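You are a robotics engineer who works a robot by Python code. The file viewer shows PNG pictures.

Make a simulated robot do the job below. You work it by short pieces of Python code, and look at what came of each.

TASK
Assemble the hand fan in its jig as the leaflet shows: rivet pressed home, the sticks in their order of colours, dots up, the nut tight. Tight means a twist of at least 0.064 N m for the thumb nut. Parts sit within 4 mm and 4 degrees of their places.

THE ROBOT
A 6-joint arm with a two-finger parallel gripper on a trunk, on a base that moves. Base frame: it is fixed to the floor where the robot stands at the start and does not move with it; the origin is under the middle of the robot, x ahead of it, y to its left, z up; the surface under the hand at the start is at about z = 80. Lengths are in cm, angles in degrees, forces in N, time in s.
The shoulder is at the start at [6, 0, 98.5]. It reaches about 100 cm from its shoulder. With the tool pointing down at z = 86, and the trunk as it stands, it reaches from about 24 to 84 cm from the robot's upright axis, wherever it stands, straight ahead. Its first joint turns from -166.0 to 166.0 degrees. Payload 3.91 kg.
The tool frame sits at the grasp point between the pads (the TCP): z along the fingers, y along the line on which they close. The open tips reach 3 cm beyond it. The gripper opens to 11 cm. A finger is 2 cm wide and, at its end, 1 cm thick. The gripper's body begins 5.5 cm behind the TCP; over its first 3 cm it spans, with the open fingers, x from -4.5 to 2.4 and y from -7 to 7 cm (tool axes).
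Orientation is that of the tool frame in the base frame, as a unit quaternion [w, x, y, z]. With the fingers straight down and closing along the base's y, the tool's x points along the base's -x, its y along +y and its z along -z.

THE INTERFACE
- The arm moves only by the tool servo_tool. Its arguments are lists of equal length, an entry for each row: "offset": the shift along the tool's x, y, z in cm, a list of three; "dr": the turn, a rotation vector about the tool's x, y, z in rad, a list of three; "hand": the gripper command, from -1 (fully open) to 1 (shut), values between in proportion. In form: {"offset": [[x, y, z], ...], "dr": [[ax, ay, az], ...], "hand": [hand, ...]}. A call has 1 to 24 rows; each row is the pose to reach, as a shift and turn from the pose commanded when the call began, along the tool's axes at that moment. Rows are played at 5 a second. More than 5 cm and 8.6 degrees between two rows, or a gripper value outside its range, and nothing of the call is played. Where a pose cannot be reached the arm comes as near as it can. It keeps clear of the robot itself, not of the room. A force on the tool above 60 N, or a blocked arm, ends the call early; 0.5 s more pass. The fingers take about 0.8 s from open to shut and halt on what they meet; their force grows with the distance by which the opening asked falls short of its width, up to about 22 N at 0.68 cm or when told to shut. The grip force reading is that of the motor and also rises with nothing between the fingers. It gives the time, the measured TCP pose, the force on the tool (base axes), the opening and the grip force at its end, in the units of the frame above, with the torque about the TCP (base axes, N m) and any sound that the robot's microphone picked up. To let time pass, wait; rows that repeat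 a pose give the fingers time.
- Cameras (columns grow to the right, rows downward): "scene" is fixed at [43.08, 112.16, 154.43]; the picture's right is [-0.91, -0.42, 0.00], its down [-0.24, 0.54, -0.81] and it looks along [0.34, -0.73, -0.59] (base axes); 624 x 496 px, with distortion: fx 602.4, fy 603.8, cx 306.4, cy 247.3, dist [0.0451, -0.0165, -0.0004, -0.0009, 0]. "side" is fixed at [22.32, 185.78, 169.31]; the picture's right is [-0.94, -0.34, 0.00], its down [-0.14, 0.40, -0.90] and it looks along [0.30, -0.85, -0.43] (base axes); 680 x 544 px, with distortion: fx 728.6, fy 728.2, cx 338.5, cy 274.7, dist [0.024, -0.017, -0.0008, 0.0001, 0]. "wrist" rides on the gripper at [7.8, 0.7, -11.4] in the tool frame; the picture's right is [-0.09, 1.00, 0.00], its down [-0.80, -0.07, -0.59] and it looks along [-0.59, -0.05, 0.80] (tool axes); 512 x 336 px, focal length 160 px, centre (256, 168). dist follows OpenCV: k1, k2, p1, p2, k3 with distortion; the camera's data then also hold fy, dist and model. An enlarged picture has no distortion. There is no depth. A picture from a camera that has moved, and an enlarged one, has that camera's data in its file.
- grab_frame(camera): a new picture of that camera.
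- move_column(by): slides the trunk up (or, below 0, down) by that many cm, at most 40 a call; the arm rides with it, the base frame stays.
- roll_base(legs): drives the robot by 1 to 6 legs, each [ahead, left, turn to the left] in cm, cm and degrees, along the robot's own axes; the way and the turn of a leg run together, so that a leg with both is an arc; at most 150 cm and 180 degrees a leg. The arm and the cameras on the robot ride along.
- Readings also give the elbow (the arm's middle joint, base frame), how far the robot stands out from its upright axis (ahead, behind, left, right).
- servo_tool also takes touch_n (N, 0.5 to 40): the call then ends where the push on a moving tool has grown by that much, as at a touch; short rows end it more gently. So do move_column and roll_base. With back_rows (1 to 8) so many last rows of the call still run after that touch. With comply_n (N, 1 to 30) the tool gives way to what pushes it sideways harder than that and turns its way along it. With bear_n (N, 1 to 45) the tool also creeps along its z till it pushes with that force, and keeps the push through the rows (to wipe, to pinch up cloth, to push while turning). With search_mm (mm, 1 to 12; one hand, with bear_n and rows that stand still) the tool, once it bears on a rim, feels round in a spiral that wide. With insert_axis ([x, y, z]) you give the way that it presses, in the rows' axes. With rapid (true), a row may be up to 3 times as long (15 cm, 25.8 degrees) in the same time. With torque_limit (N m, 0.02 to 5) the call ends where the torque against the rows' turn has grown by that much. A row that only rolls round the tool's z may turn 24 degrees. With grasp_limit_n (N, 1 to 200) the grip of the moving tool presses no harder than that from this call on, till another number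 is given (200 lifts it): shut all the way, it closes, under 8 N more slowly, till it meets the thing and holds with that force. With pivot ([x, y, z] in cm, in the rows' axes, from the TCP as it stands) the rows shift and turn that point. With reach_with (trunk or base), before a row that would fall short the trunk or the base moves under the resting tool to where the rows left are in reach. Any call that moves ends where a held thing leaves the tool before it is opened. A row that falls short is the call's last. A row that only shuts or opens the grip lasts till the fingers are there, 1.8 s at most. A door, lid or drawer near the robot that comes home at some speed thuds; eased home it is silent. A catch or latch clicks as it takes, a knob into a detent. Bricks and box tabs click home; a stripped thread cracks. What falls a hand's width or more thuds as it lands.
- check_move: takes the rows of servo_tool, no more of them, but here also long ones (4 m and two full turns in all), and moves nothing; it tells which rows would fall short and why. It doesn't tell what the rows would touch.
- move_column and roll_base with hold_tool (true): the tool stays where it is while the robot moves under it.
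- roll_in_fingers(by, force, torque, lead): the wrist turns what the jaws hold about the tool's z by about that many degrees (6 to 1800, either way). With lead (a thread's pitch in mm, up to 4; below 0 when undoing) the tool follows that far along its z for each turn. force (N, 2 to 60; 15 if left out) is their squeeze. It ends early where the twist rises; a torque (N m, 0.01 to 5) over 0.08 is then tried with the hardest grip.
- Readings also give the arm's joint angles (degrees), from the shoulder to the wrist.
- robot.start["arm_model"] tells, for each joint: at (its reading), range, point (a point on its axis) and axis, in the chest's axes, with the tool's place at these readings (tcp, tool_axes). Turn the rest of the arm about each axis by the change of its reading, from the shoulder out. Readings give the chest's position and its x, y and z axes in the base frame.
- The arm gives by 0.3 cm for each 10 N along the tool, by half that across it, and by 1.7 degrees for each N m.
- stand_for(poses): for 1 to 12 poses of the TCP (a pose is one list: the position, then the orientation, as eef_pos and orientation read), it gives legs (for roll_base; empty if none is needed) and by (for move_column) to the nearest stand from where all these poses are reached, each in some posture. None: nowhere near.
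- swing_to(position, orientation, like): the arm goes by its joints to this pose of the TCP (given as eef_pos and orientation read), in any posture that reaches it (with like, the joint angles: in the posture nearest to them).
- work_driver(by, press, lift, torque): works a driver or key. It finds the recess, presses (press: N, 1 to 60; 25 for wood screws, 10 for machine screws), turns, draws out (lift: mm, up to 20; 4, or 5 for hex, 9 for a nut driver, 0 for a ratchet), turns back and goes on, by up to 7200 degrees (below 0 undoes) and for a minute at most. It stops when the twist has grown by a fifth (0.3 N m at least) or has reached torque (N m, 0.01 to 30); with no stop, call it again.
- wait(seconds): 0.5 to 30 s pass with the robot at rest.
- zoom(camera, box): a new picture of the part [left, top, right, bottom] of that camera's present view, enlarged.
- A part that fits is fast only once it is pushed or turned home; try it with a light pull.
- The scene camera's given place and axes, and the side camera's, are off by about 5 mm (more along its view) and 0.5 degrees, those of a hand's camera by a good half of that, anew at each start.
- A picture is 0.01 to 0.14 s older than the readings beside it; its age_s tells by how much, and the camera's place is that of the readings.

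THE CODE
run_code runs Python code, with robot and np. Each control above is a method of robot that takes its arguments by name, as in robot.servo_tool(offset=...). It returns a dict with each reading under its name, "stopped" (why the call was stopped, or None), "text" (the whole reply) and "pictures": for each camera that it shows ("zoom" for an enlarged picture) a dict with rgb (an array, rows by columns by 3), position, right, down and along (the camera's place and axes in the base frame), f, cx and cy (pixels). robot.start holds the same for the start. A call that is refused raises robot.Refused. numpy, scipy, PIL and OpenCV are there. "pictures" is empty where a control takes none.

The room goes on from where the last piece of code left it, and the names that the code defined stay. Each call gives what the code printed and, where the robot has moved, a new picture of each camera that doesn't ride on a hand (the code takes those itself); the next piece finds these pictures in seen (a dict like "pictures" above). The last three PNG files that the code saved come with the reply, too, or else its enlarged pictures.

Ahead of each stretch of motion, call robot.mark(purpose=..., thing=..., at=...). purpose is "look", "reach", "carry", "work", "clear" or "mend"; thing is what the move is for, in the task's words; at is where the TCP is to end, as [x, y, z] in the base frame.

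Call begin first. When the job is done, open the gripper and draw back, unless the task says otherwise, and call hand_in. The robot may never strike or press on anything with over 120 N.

Request:
begin()

```text
The code runs in /workdir/runs/start0.
time_s: 0.0
eef_pos: [47.32, 36.44, 107.15]
orientation: [0.0, 0.001, 1.0, -0.001]
force: [0.1, -0.6, -0.2]
ft_torque: [0.01, 0.04, -0.01]
opening: 11.0
grip_force: 0.0
joint angles: [-48.1, 33.5, 0.0, 63.5, 0.0, 82.9, 48.1]
elbow: [19.14, 14.67, 137.18]
trunk travel left (down, up): [-40.0, 14.0]
robot x, y, heading: [0.19, -0.42, 0.1]
stands out: [52.5, 28.0, 45.8, 28.0]
chest position: [0.05, 0.22, 98.5]
chest axes: [[1.0, 0.0, -0.0008], [0.0, 1.0, -0.0013], [0.0008, 0.0013, 1.0]]
at 0 s; pictures: scene, side
```

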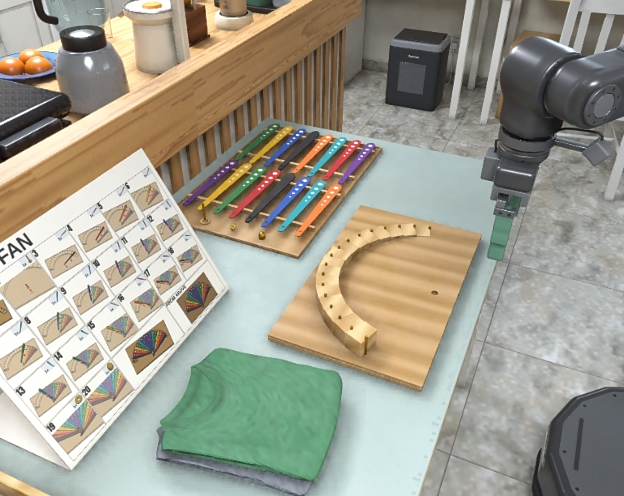

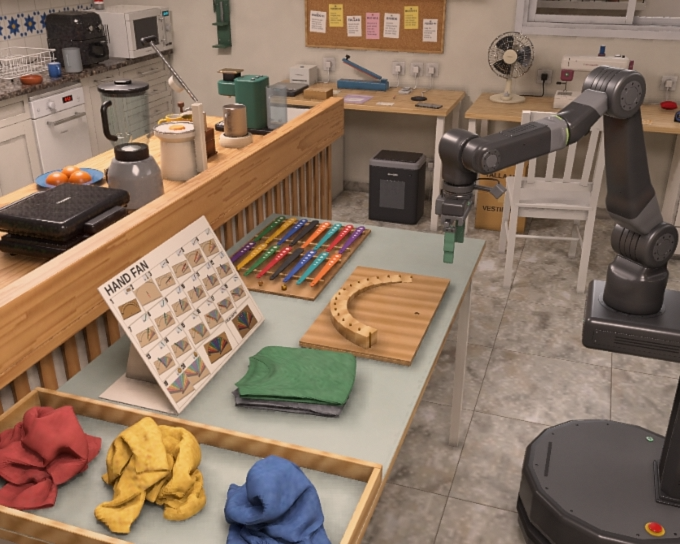

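```python
from PIL import Image
import cv2, json
def save(p,name):
    Image.fromarray(np.asarray(p['rgb']).astype(np.uint8)).save(name)
print(robot.start.keys())
print(robot.start['arm_model'])
r=robot.zoom(camera='side',box=[90,205,280,425]); z=r['pictures']['zoom']; print({k:v for k,v in z.items() if k!='rgb'}, z['rgb'].shape); save(z,'a.png')
r=robot.zoom(camera='scene',box=[0,140,240,480]); z=r['pictures']['zoom']; save(z,'b.png')
r=robot.grab_frame(camera='wrist'); z=r['pictures']['wrist']; save(z,'c.png'); print({k:v for k,v in z.items() if k!='rgb'})
```

```text
dict_keys(['stopped', 'text', 'time_s', 'eef_pos', 'orientation', 'force', 'ft_torque', 'opening', 'grip_force', 'joint angles', 'elbow', 'trunk travel left (down, up)', 'robot x, y, heading', 'stands out', 'chest position', 'chest axes', 'pictures', 'arm_model'])
{'at': [-48.12, 33.53, 0.0, 63.53, 0.01, 82.93, 48.11], 'range': [[-164.0, 164.0], [-84.0, 118.0], [0.0, 0.0], [2.0, 152.0], [-164.0, 164.0], [-115.0, 115.0], [-172.0, 172.0]], 'point': [[5.94, -0.1, -17.98], [5.93, -0.13, 0.02], [10.67, 5.16, 10.78], [18.97, 14.4, 38.65], [26.2, 22.46, 32.29], [47.27, 36.21, 29.32], [47.27, 36.22, 22.32]], 'axis': [[0.0008, 0.0013, -1.0], [-0.7445, 0.6676, 0.0003], [0.0, 0.0, 0.0], [-0.7445, 0.6676, 0.0003], [0.6626, 0.739, -0.1214], [-0.7445, 0.6676, 0.0004], [0.0008, 0.0016, -1.0]], 'slides': [False, False, False, False, False, False, False], 'tcp': [47.28, 36.24, 8.82], 'tool_axes': [[-1.0, -0.0001, -0.0008], [-0.0001, 1.0, 0.0016], [0.0008, 0.0016, -1.0]]}
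{'position': array([ 22.32, 185.78, 169.31]), 'right': array([-0.9421, -0.3354,  0.    ]), 'down': array([-0.1429,  0.4014, -0.9047]), 'along': array([ 0.3034, -0.8523, -0.4261]), 'f': 1806.0, 'cx': 719.6, 'cy': 172.6, 'age_s': 0.117} (545, 680, 3)
{'position': array([ 39.62,  37.19, 118.45]), 'right': array([ 0.0873,  0.9962, -0.001 ]), 'down': array([ 0.802 , -0.0697,  0.5932]), 'along': array([ 0.5908, -0.0526, -0.805 ]), 'f': 159.9, 'cx': 256.0, 'cy': 168.0, 'age_s': 0.041}
at 0 s; pictures: a.png, b.png, c.png
```

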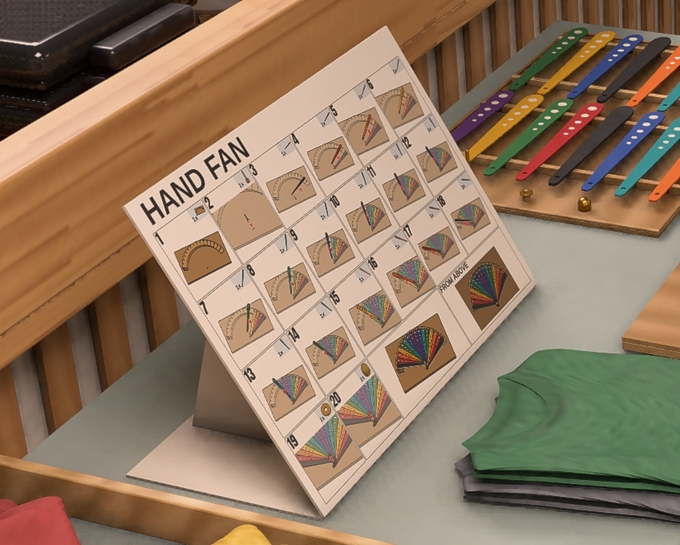

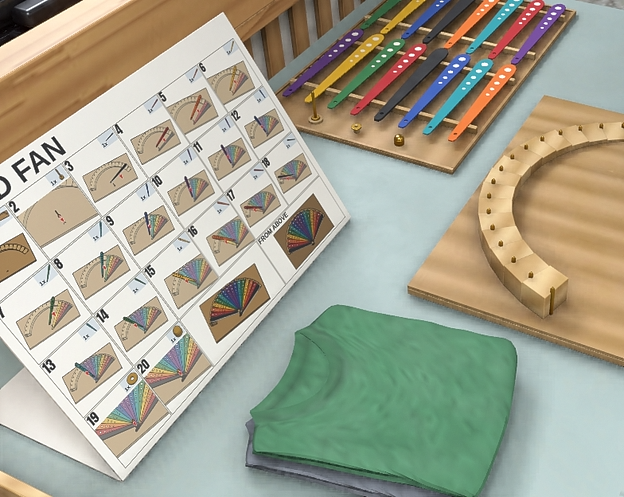

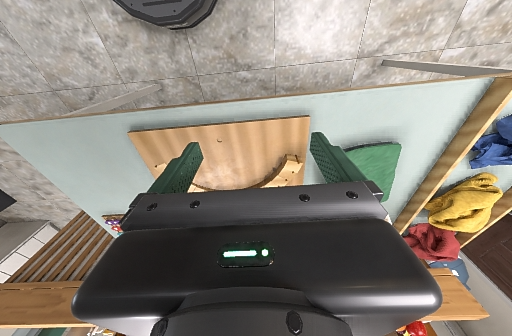

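```python
def Z(cam,box):
    return robot.zoom(camera=cam,box=list(map(float,box)))['pictures']['zoom']
def ray(p,u,v):
    d=np.array(p['along'])+np.array(p['right'])*(u-p['cx'])/p['f']+np.array(p['down'])*(v-p['cy'])/p.get('fy',p['f'])
    return d/np.linalg.norm(d)
def proj(p,X):
    X=np.asarray(X,float); d=X-np.array(p['position'])
    R=np.array([p['right'],p['down'],p['along']]); 
    c=d@np.linalg.inv(R)
    return np.stack([p['cx']+p['f']*c[...,0]/c[...,2], p['cy']+p.get('fy',p['f'])*c[...,1]/c[...,2]],-1)
def onz(p,u,v,z):
    d=ray(p,u,v); o=np.array(p['position']); return o+d*(z-o[2])/d[2]
def tri(obs):
    A=np.zeros((3,3)); b=np.zeros(3)
    for p,u,v in obs:
        d=ray(p,u,v); M=np.eye(3)-np.outer(d,d); A+=M; b+=M@np.array(p['position'])
    X=np.linalg.solve(A,b)
    res=[np.linalg.norm(np.cross(X-np.array(p['position']),ray(p,u,v))) for p,u,v in obs]
    return X,res
zs=Z('side',[90,205,280,425]); zc=Z('scene',[0,140,240,480])
print({k:v for k,v in zc.items() if k!='rgb'})
TR,r1=tri([(zs,386,26),(zc,222,13)]); BR,r2=tri([(zs,537,286),(zc,351,219)]); BL,r3=tri([(zs,324,516),(zc,121,479)])
print(TR,r1,BR,r2,BL,r3)
TL=TR+BL-BR; print(TL, proj(zs,TL))
print(np.linalg.norm(TR-BR),np.linalg.norm(BL-BR))
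```

```text
{'position': array([ 43.08, 112.16, 154.43]), 'right': array([-0.9097, -0.4154,  0.    ]), 'down': array([-0.245 ,  0.5367, -0.8074]), 'along': array([ 0.3354, -0.7345, -0.59  ]), 'f': 886.6, 'cx': 464.5, 'cy': 157.0, 'age_s': 0.085}
[112.50130726  33.64567623 103.82977007] [np.float64(0.3614035339274111), np.float64(0.36140353392745034)] [95.48528343 35.54077999 77.64302413] [np.float64(0.6570156166226604), np.float64(0.6570156166226316)] [94.78769791 79.73938582 78.87146993] [np.float64(0.3987838191249501), np.float64(0.3987838191249639)]
[111.80372174  77.84428206 105.05821588] [126.67657497 197.40384174]
31.2870923562561 44.221176616778415
at 0 s; pictures: 005_zoom.png, 006_zoom.png
```

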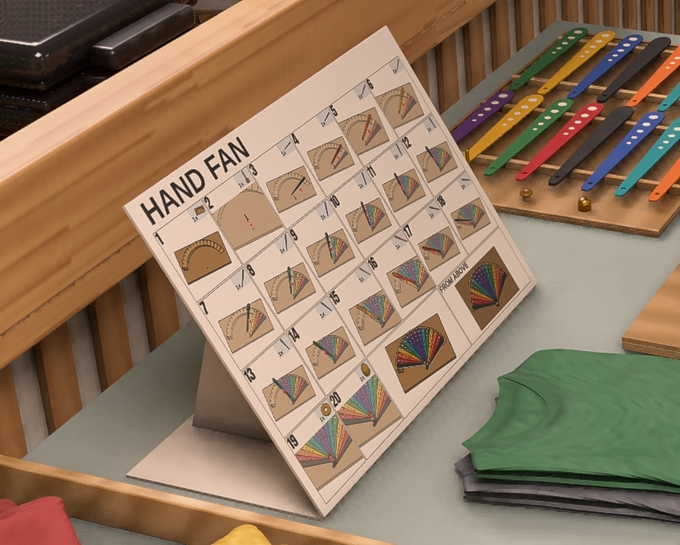

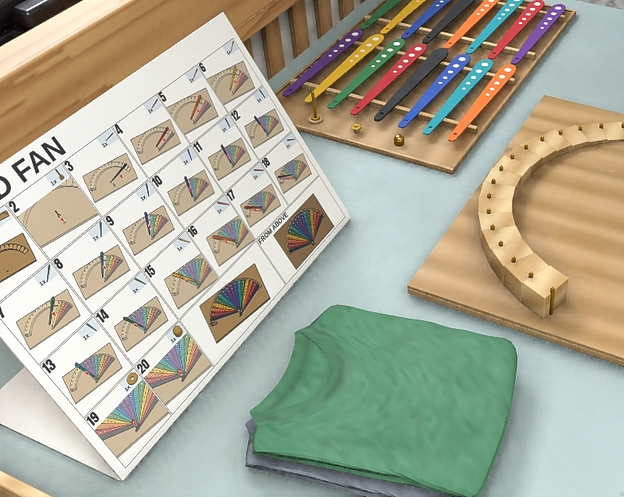

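```python
def rect(cam, O, U, V, W,H, zoomw=100, tiles=None, full=None):
    # O origin, U,V 3D vectors per pixel
    full = full or robot.start['pictures'][cam]
    uu,vv=np.meshgrid(np.arange(W),np.arange(H))
    P=O+uu[...,None]*U+vv[...,None]*V
    q=proj(full,P)
    h,w=full['rgb'].shape[:2]
    x0,y0=np.maximum(q.reshape(-1,2).min(0)-4,0); x1,y1=np.minimum(q.reshape(-1,2).max(0)+4,[w,h])
    zw=w/6; zh=h/6
    out=np.zeros((H,W,3),np.float32); wt=np.zeros((H,W),np.float32)
    nx=int(np.ceil((x1-x0-zw)/(zw*0.85)))+1; ny=int(np.ceil((y1-y0-zh)/(zh*0.85)))+1
    for xa in np.linspace(x0,max(x0,x1-zw),max(nx,1)):
        for ya in np.linspace(y0,max(y0,y1-zh),max(ny,1)):
            xa=min(xa,w-zw); ya=min(ya,h-zh)
            m=(q[...,0]>xa)&(q[...,0]<xa+zw)&(q[...,1]>ya)&(q[...,1]<ya+zh)
            if not m.any(): continue
            z=Z(cam,[xa,ya,xa+zw,ya+zh])
            qq=proj(z,P).astype(np.float32)
            im=cv2.remap(np.asarray(z['rgb']).astype(np.float32),qq[...,0],qq[...,1],cv2.INTER_CUBIC)
            hh,ww=z['rgb'].shape[:2]
            e=np.clip(np.minimum(np.minimum(qq[...,0]-2,ww-3-qq[...,0]),np.minimum(qq[...,1]-2,hh-3-qq[...,1])),0,30)
            out+=im*e[...,None]; wt+=e
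    return np.clip(out/np.maximum(wt,1e-6)[...,None],0,255).astype(np.uint8)
print({k:v for k,v in robot.start['pictures']['scene'].items() if k!='rgb'})
W,H=2200,1560
U=(TR-TL)/ (W-100); V=(BL-TL)/(H-100)
L1=rect('scene',TL-50*U-50*V,U,V,W,H)
L2=rect('side',TL-50*U-50*V,U,V,W,H)
Image.fromarray(L1).save('a.png'); Image.fromarray(L2).save('b.png')
```

```text
{'position': array([ 43.08, 112.16, 154.43]), 'right': array([-0.9097, -0.4154,  0.    ]), 'down': array([-0.245 ,  0.5367, -0.8074]), 'along': array([ 0.3354, -0.7345, -0.59  ]), 'f': 602.4, 'cx': 306.4, 'cy': 247.3, 'fy': 603.8, 'dist': array([ 0.0451, -0.0165, -0.0004, -0.0009,  0.    ]), 'model': 'radial', 'age_s': 0.085}
at 0 s; pictures: none, as the robot has not moved
```

View /workdir/runs/start0/a.png

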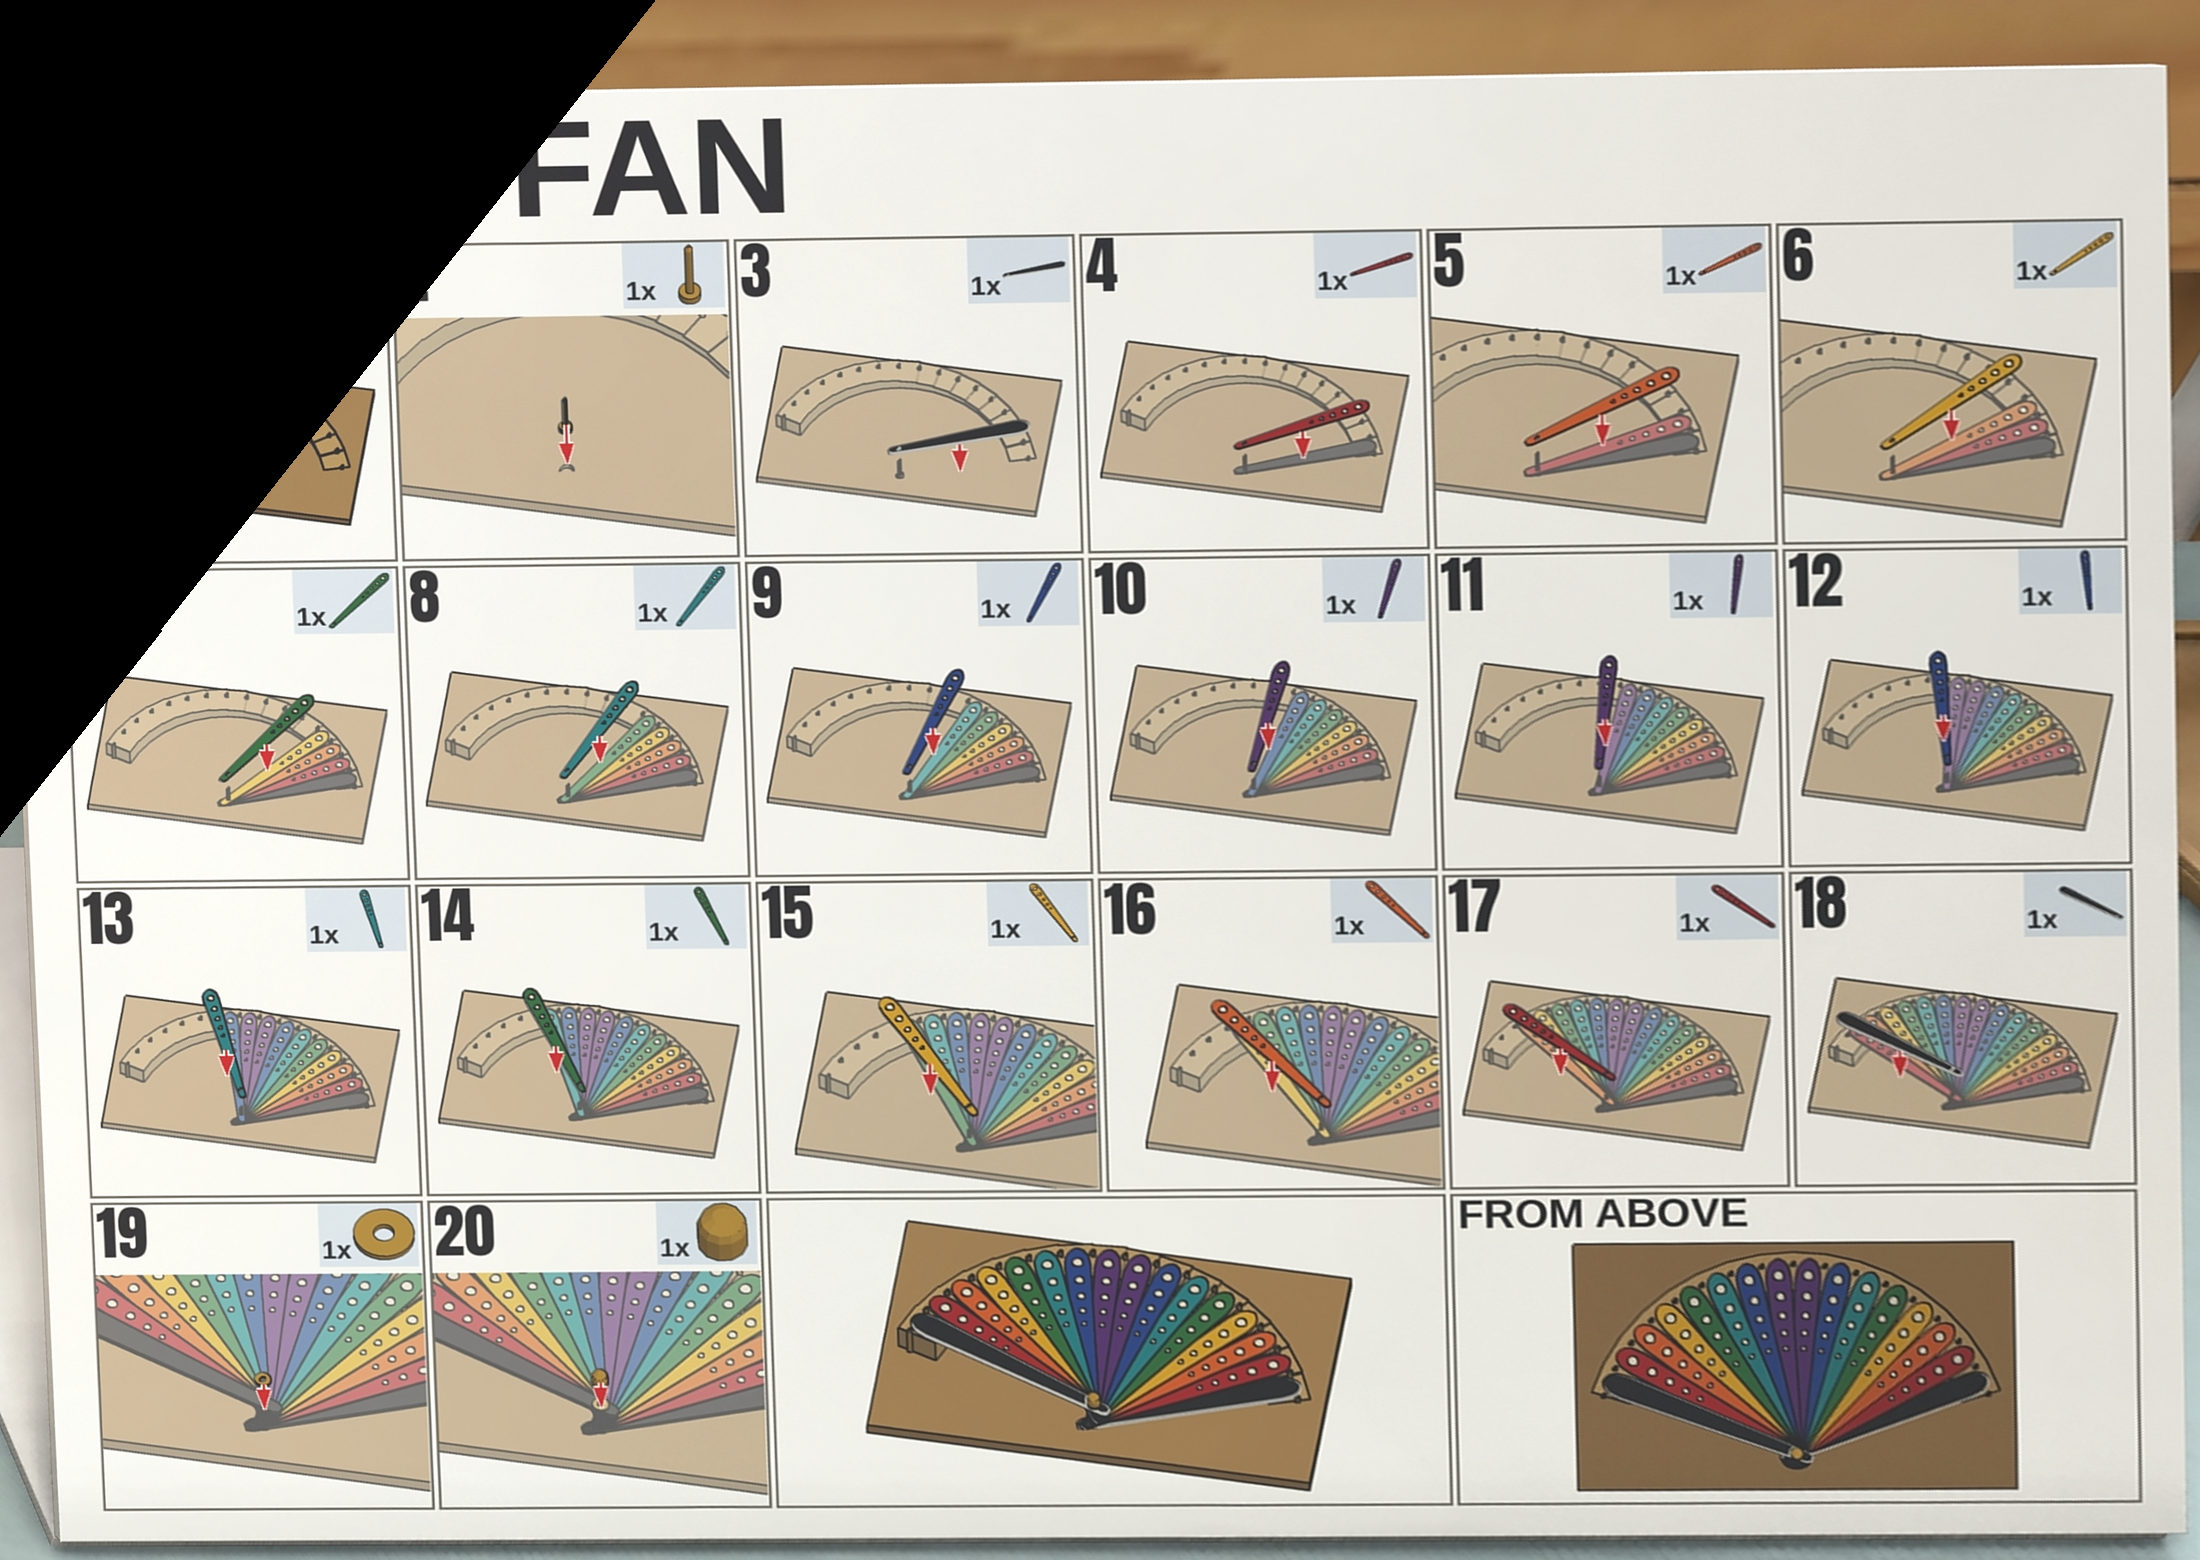

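View /workdir/runs/start0/b.png

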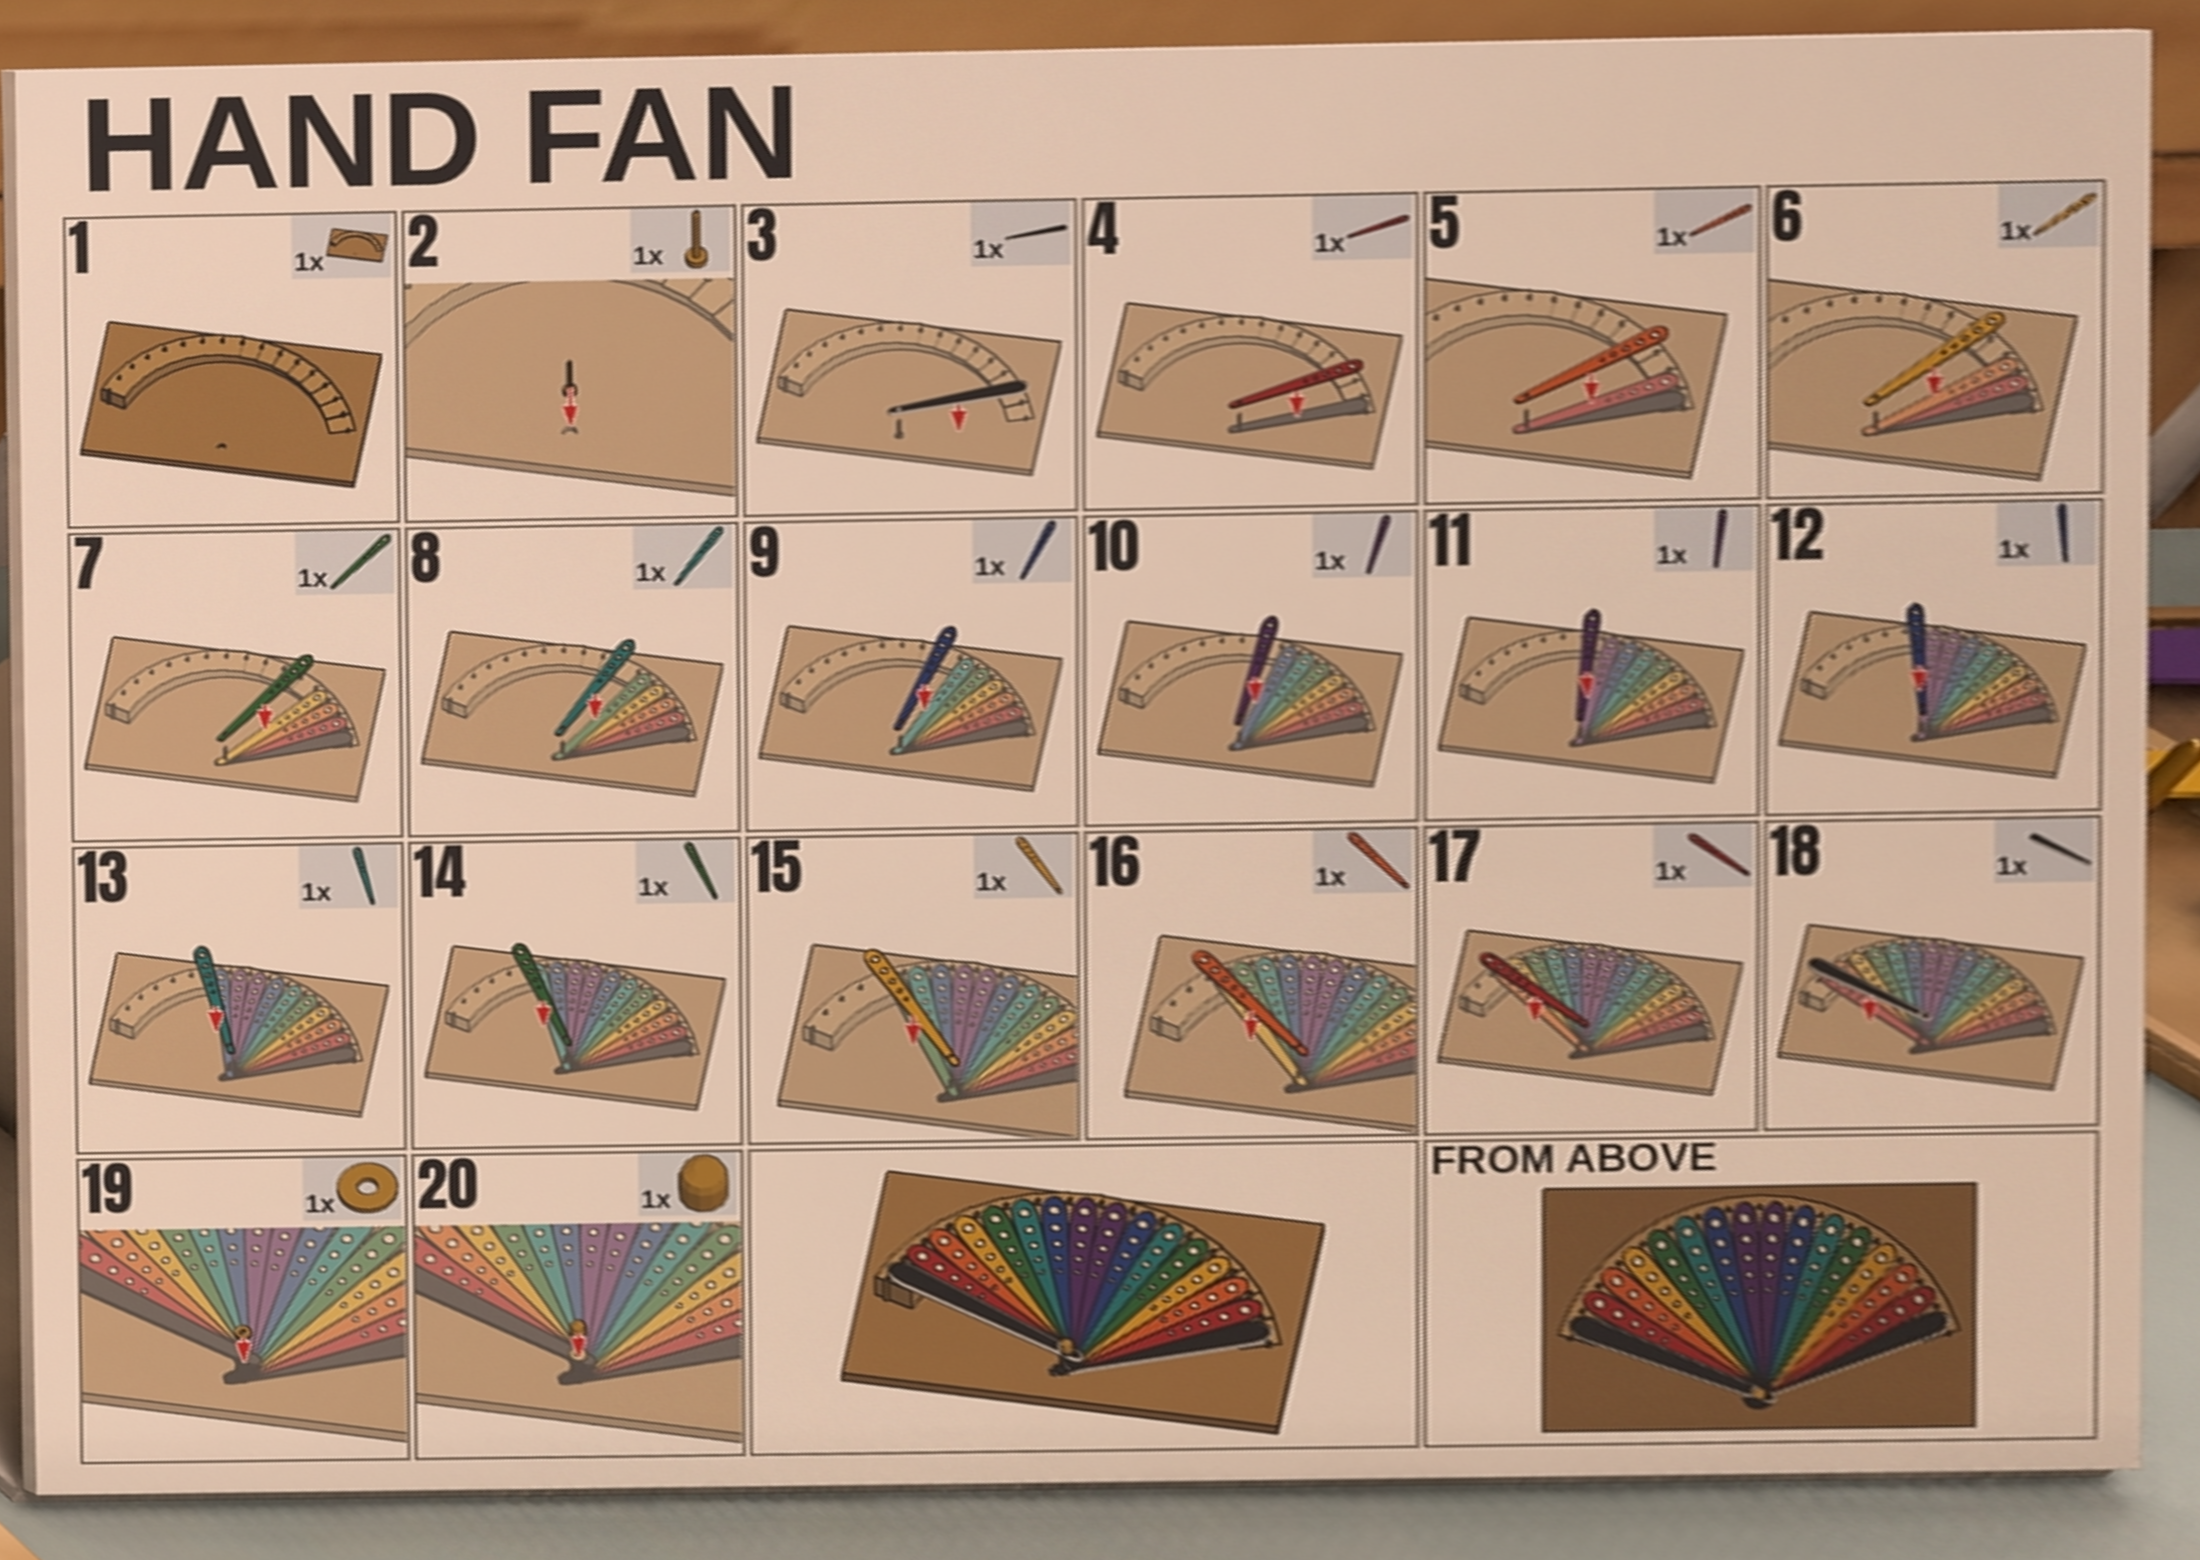

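```python
a=Z('scene',[170,110,390,270]); save(a,'a.png')
b=Z('scene',[260,195,490,395]); save(b,'b.png')
c=Z('scene',[185,175,289,258]); save(c,'c.png')
```

```text
at 0 s; pictures: a.png, b.png, c.png
```

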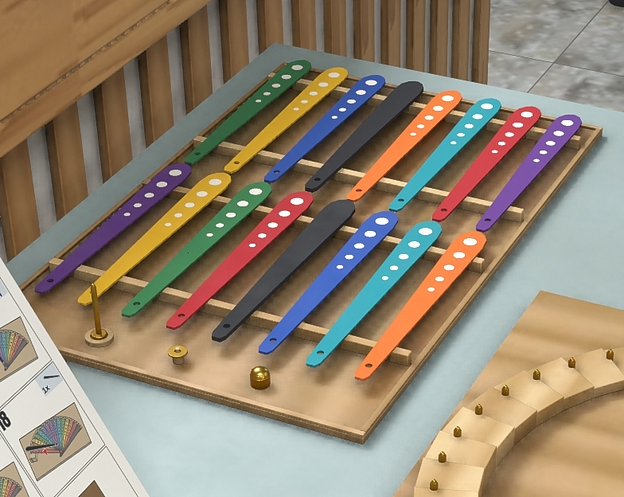

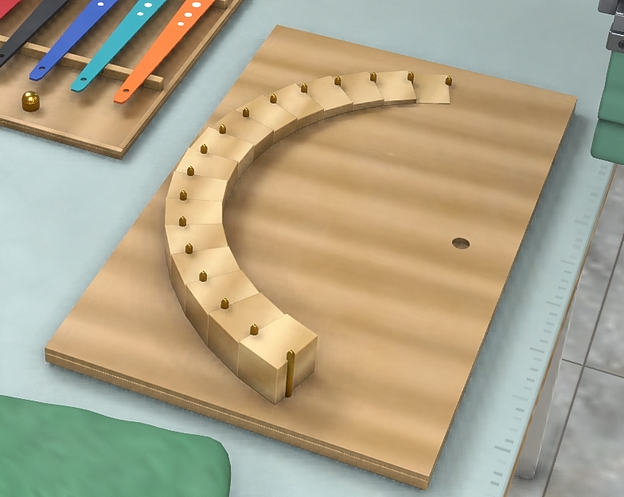

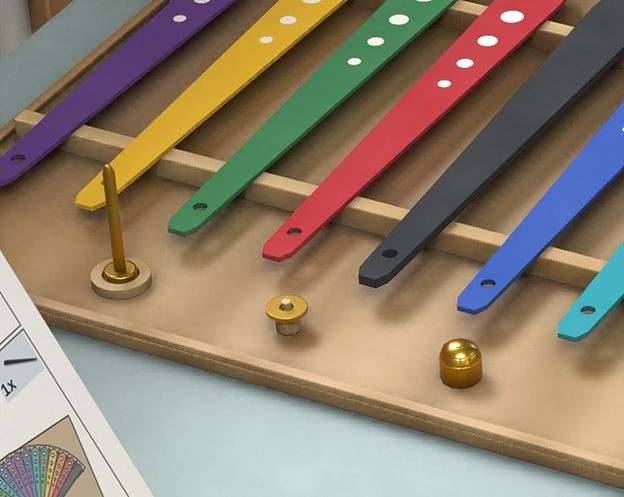

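```python
a2=Z('side',[225,205,380,305]); save(a2,'a.png')
b2=Z('side',[295,258,455,372]); save(b2,'b.png')
c2=Z('side',[235,250,325,322]); save(c2,'c.png')
```

```text
at 0 s; pictures: a.png, b.png, c.png
```

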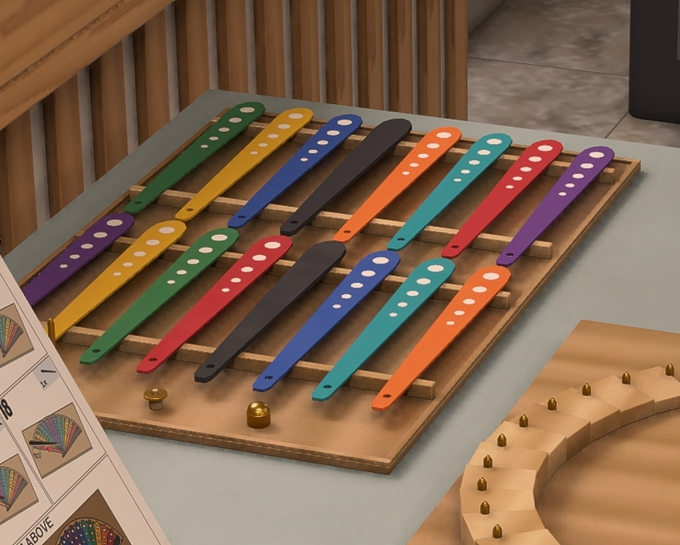

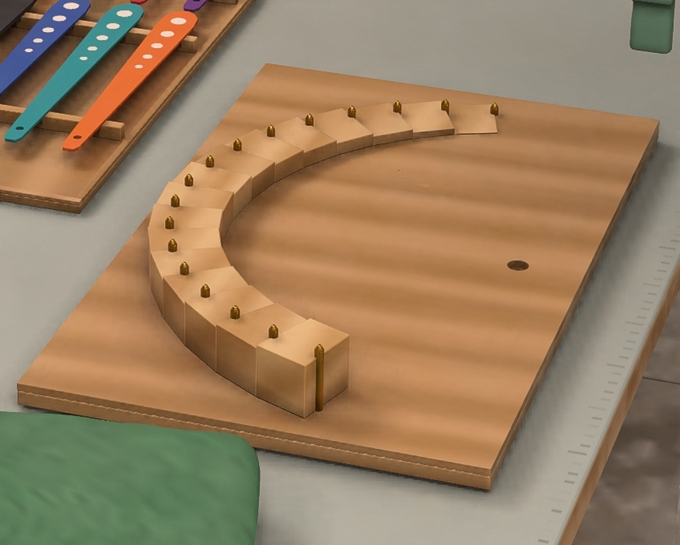

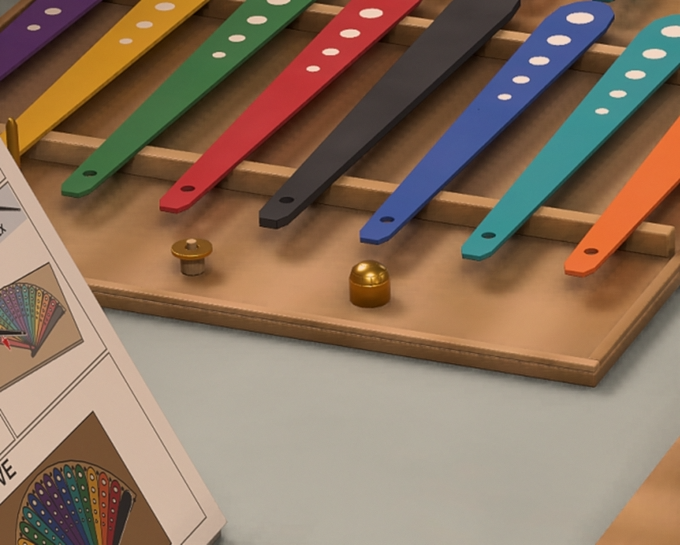

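```python
np.set_printoptions(precision=3,suppress=True,linewidth=150)
for n,o in dict(hole=[(b,461,243),(b2,518,265)],c1=[(b,277,25),(b2,266,64)],c2=[(b,576,96),(b2,659,121)],c3=[(b,430,476),(b2,491,470)],c4=[(b,45,350),(b2,17,385)],c3b=[(b,428,489),(b2,489,490)],
  pin16=[(b,291,351),(b2,320,345)],pin0=[(b,449,76),(b2,495,102)],
  rivtip=[(c,108,163),(c2,11,117)],washer=[(c,286,307),(c2,191,247)],nut=[(c,461,362),(c2,370,283)],
  holeblack=[(c,389,253),(c2,286,200)],holered=[(c,294,232),(c2,188,188)],tray=[(a,362,436),(a2,389,462)],tray2=[(a,602,128),(a2,641,161)]).items():
    print(n,*tri(o))
w=Z('wrist',[110,95,330,215]); save(w,'a.png'); print({k:v for k,v in w.items() if k!='rgb'})
g1=Z('scene',[455,180,559,263]); save(g1,'b.png')
g2=Z('side',[400,180,513,271]); save(g2,'c.png')
```

```text
hole [57.499 25.568 82.044] [np.float64(0.7698468349434935), np.float64(0.7698468349434793)]
c1 [81.687 -0.499 80.048] [np.float64(0.9150583285977738), np.float64(0.9150583285977758)]
c2 [53.478  4.29  82.771] [np.float64(0.8044758553454797), np.float64(0.8044758553454772)]
c3 [53.529 47.501 81.438] [np.float64(0.6945987704833778), np.float64(0.6945987704833446)]
c4 [81.422 46.048 80.029] [np.float64(0.6886746596777517), np.float64(0.6886746596777414)]
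c3b [53.557 47.463 80.163] [np.float64(0.7295572020509052), np.float64(0.72955720205091)]
pin16 [64.137 44.272 85.185] [np.float64(0.6816542125296212), np.float64(0.6816542125295885)]
pin0 [63.853  6.266 83.229] [np.float64(0.8417190695569218), np.float64(0.841719069556943)]
rivtip [113.688  15.413  81.849] [np.float64(0.590087929707163), np.float64(0.5900879297071352)]
washer [105.638  16.589  78.205] [np.float64(0.6769276537117225), np.float64(0.6769276537117722)]
nut [97.868 17.33  78.364] [np.float64(0.7231228081416773), np.float64(0.7231228081416848)]
holeblack [103.644  12.203  78.546] [np.float64(0.6933481657919927), np.float64(0.6933481657920196)]
holered [107.904  12.047  78.287] [np.float64(0.6731583065300412), np.float64(0.6731583065300473)]
tray [86.965 22.066 79.18 ] [np.float64(0.7488445430349143), np.float64(0.7488445430349)]
tray2 [ 86.737 -30.576  79.723] [np.float64(1.0157250862754772), np.float64(1.0157250862754883)]
{'position': array([ 39.62,  37.19, 118.45]), 'right': array([ 0.087,  0.996, -0.001]), 'down': array([ 0.802, -0.07 ,  0.593]), 'along': array([ 0.591, -0.053, -0.805]), 'f': 372.1, 'cx': 339.8, 'cy': 198.3, 'age_s': 0.041}
at 0 s; pictures: a.png, b.png, c.png
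```

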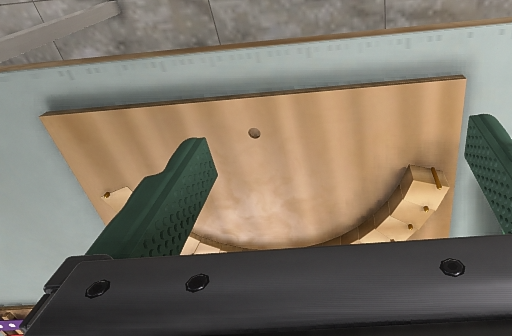

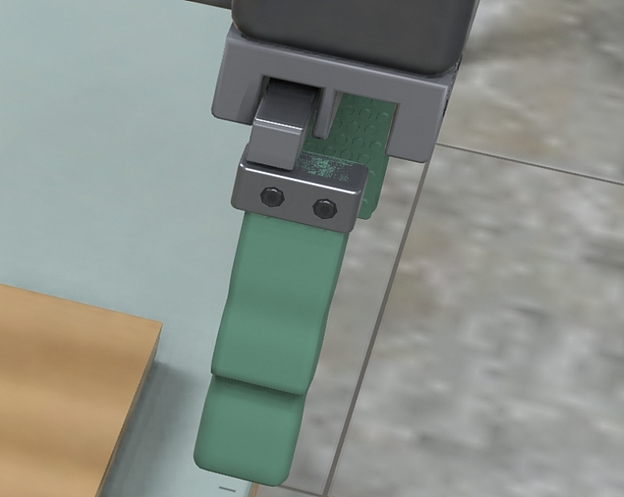

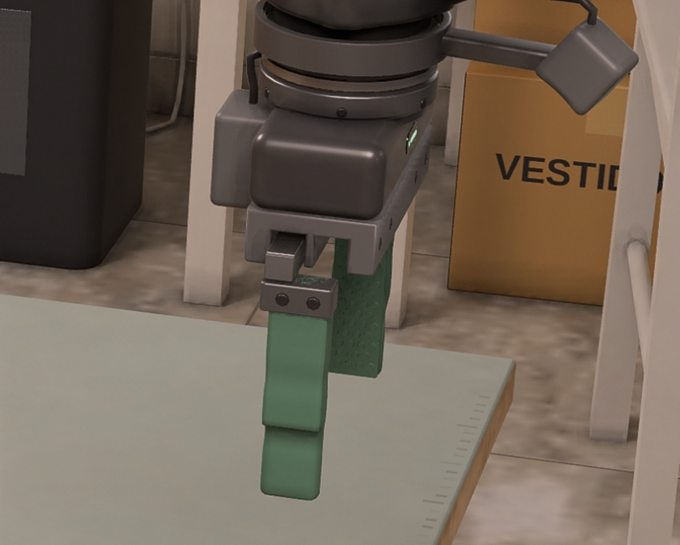

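```python
import time
s1=Z('side',[420,250,680,544]); save(s1,'a.png')
s2=Z('scene',[400,100,624,496]); save(s2,'b.png')
s3=Z('wrist',[0,0,512,200]); save(s3,'c.png')
print(robot.start['text'])
import os; print(os.cpu_count())
```

```text
time_s: 0.0
eef_pos: [47.32, 36.44, 107.15]
orientation: [0.0, 0.001, 1.0, -0.001]
force: [0.1, -0.6, -0.2]
ft_torque: [0.01, 0.04, -0.01]
opening: 11.0
grip_force: 0.0
joint angles: [-48.1, 33.5, 0.0, 63.5, 0.0, 82.9, 48.1]
elbow: [19.14, 14.67, 137.18]
trunk travel left (down, up): [-40.0, 14.0]
robot x, y, heading: [0.19, -0.42, 0.1]
stands out: [52.5, 28.0, 45.8, 28.0]
chest position: [0.05, 0.22, 98.5]
chest axes: [[1.0, 0.0, -0.0008], [0.0, 1.0, -0.0013], [0.0008, 0.0013, 1.0]]
2
at 0 s; pictures: a.png, b.png, c.png
```

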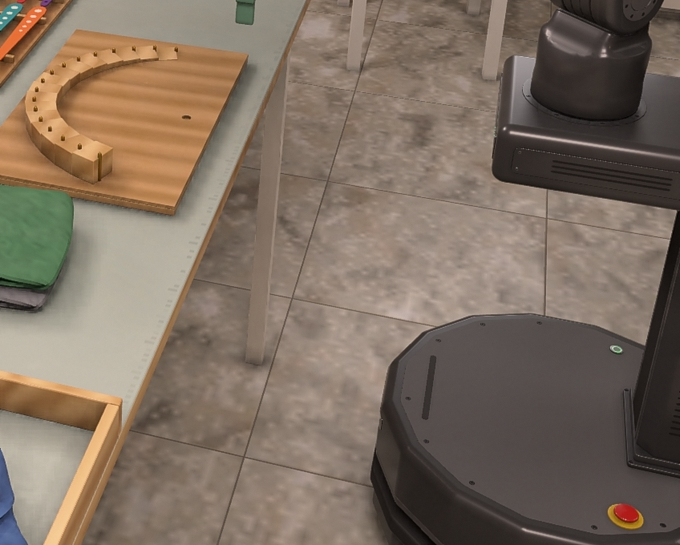

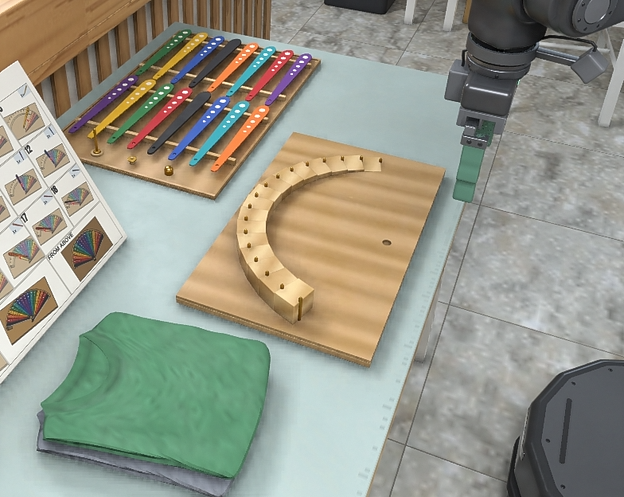

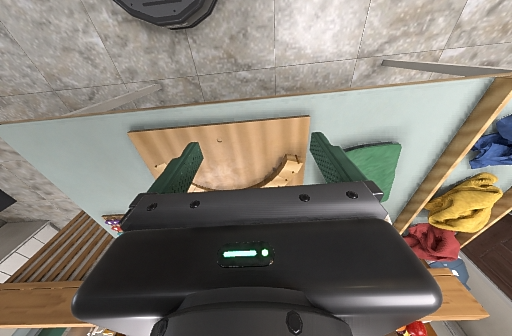

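```python
SZ=dict(scene=(624,496),side=(680,544),wrist=(512,336))
F0=dict(scene=602.4,side=728.6,wrist=159.9)
C0=dict(scene=(306.4,247.3),side=(338.5,274.7),wrist=(256,168))
def mosaic(cam,box,k=6):
    w,h=SZ[cam]; zw,zh=w/k,h/k
    x0,y0,x1,y1=box
    nx=max(int(np.ceil((x1-x0-zw)/(zw*0.9)))+1,1); ny=max(int(np.ceil((y1-y0-zh)/(zh*0.9)))+1,1)
    f=F0[cam]*k; cx=(C0[cam][0]-x0)*k; cy=(C0[cam][1]-y0)*k
    W=int((x1-x0)*k); H=int((y1-y0)*k)
    out=np.zeros((H,W,3),np.float32); wt=np.zeros((H,W),np.float32)
    for xa in np.linspace(x0,max(x0,x1-zw),nx):
        for ya in np.linspace(y0,max(y0,y1-zh),ny):
            xa=min(xa,w-zw); ya=min(ya,h-zh)
            z=Z(cam,[xa,ya,xa+zw,ya+zh])
            s=f/z['f']; M=np.array([[s,0,cx-s*z['cx']+0.5*(s-1)],[0,s,cy-s*z['cy']+0.5*(s-1)]])
            im=np.asarray(z['rgb']).astype(np.float32); hh,ww=im.shape[:2]
            uu,vv=np.meshgrid(np.arange(ww),np.arange(hh)); e=np.clip(np.minimum(np.minimum(uu,ww-1-uu),np.minimum(vv,hh-1-vv))-1,0.001,20).astype(np.float32)
            E=cv2.warpAffine(e,M,(W,H)); out+=cv2.warpAffine(im,M,(W,H),flags=cv2.INTER_CUBIC,borderMode=cv2.BORDER_REPLICATE)*E[...,None]; wt+=E
    p={kk:v for kk,v in z.items() if kk!='rgb'}
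    p.update(rgb=np.clip(out/np.maximum(wt,1e-6)[...,None],0,255).astype(np.uint8),f=f,cx=cx-0.5,cy=cy-0.5,cam=cam)
    return p
t=time.time()
MS=mosaic('scene',[170,110,530,400]); MD=mosaic('side',[220,200,480,375]); MW=mosaic('wrist',[95,95,400,240])
print(time.time()-t)
save(MS,'ms.png'); save(MD,'md.png'); save(MW,'mw.png')
```

```text
54.20799231529236
at 0 s; pictures: md.png, mw.png
```

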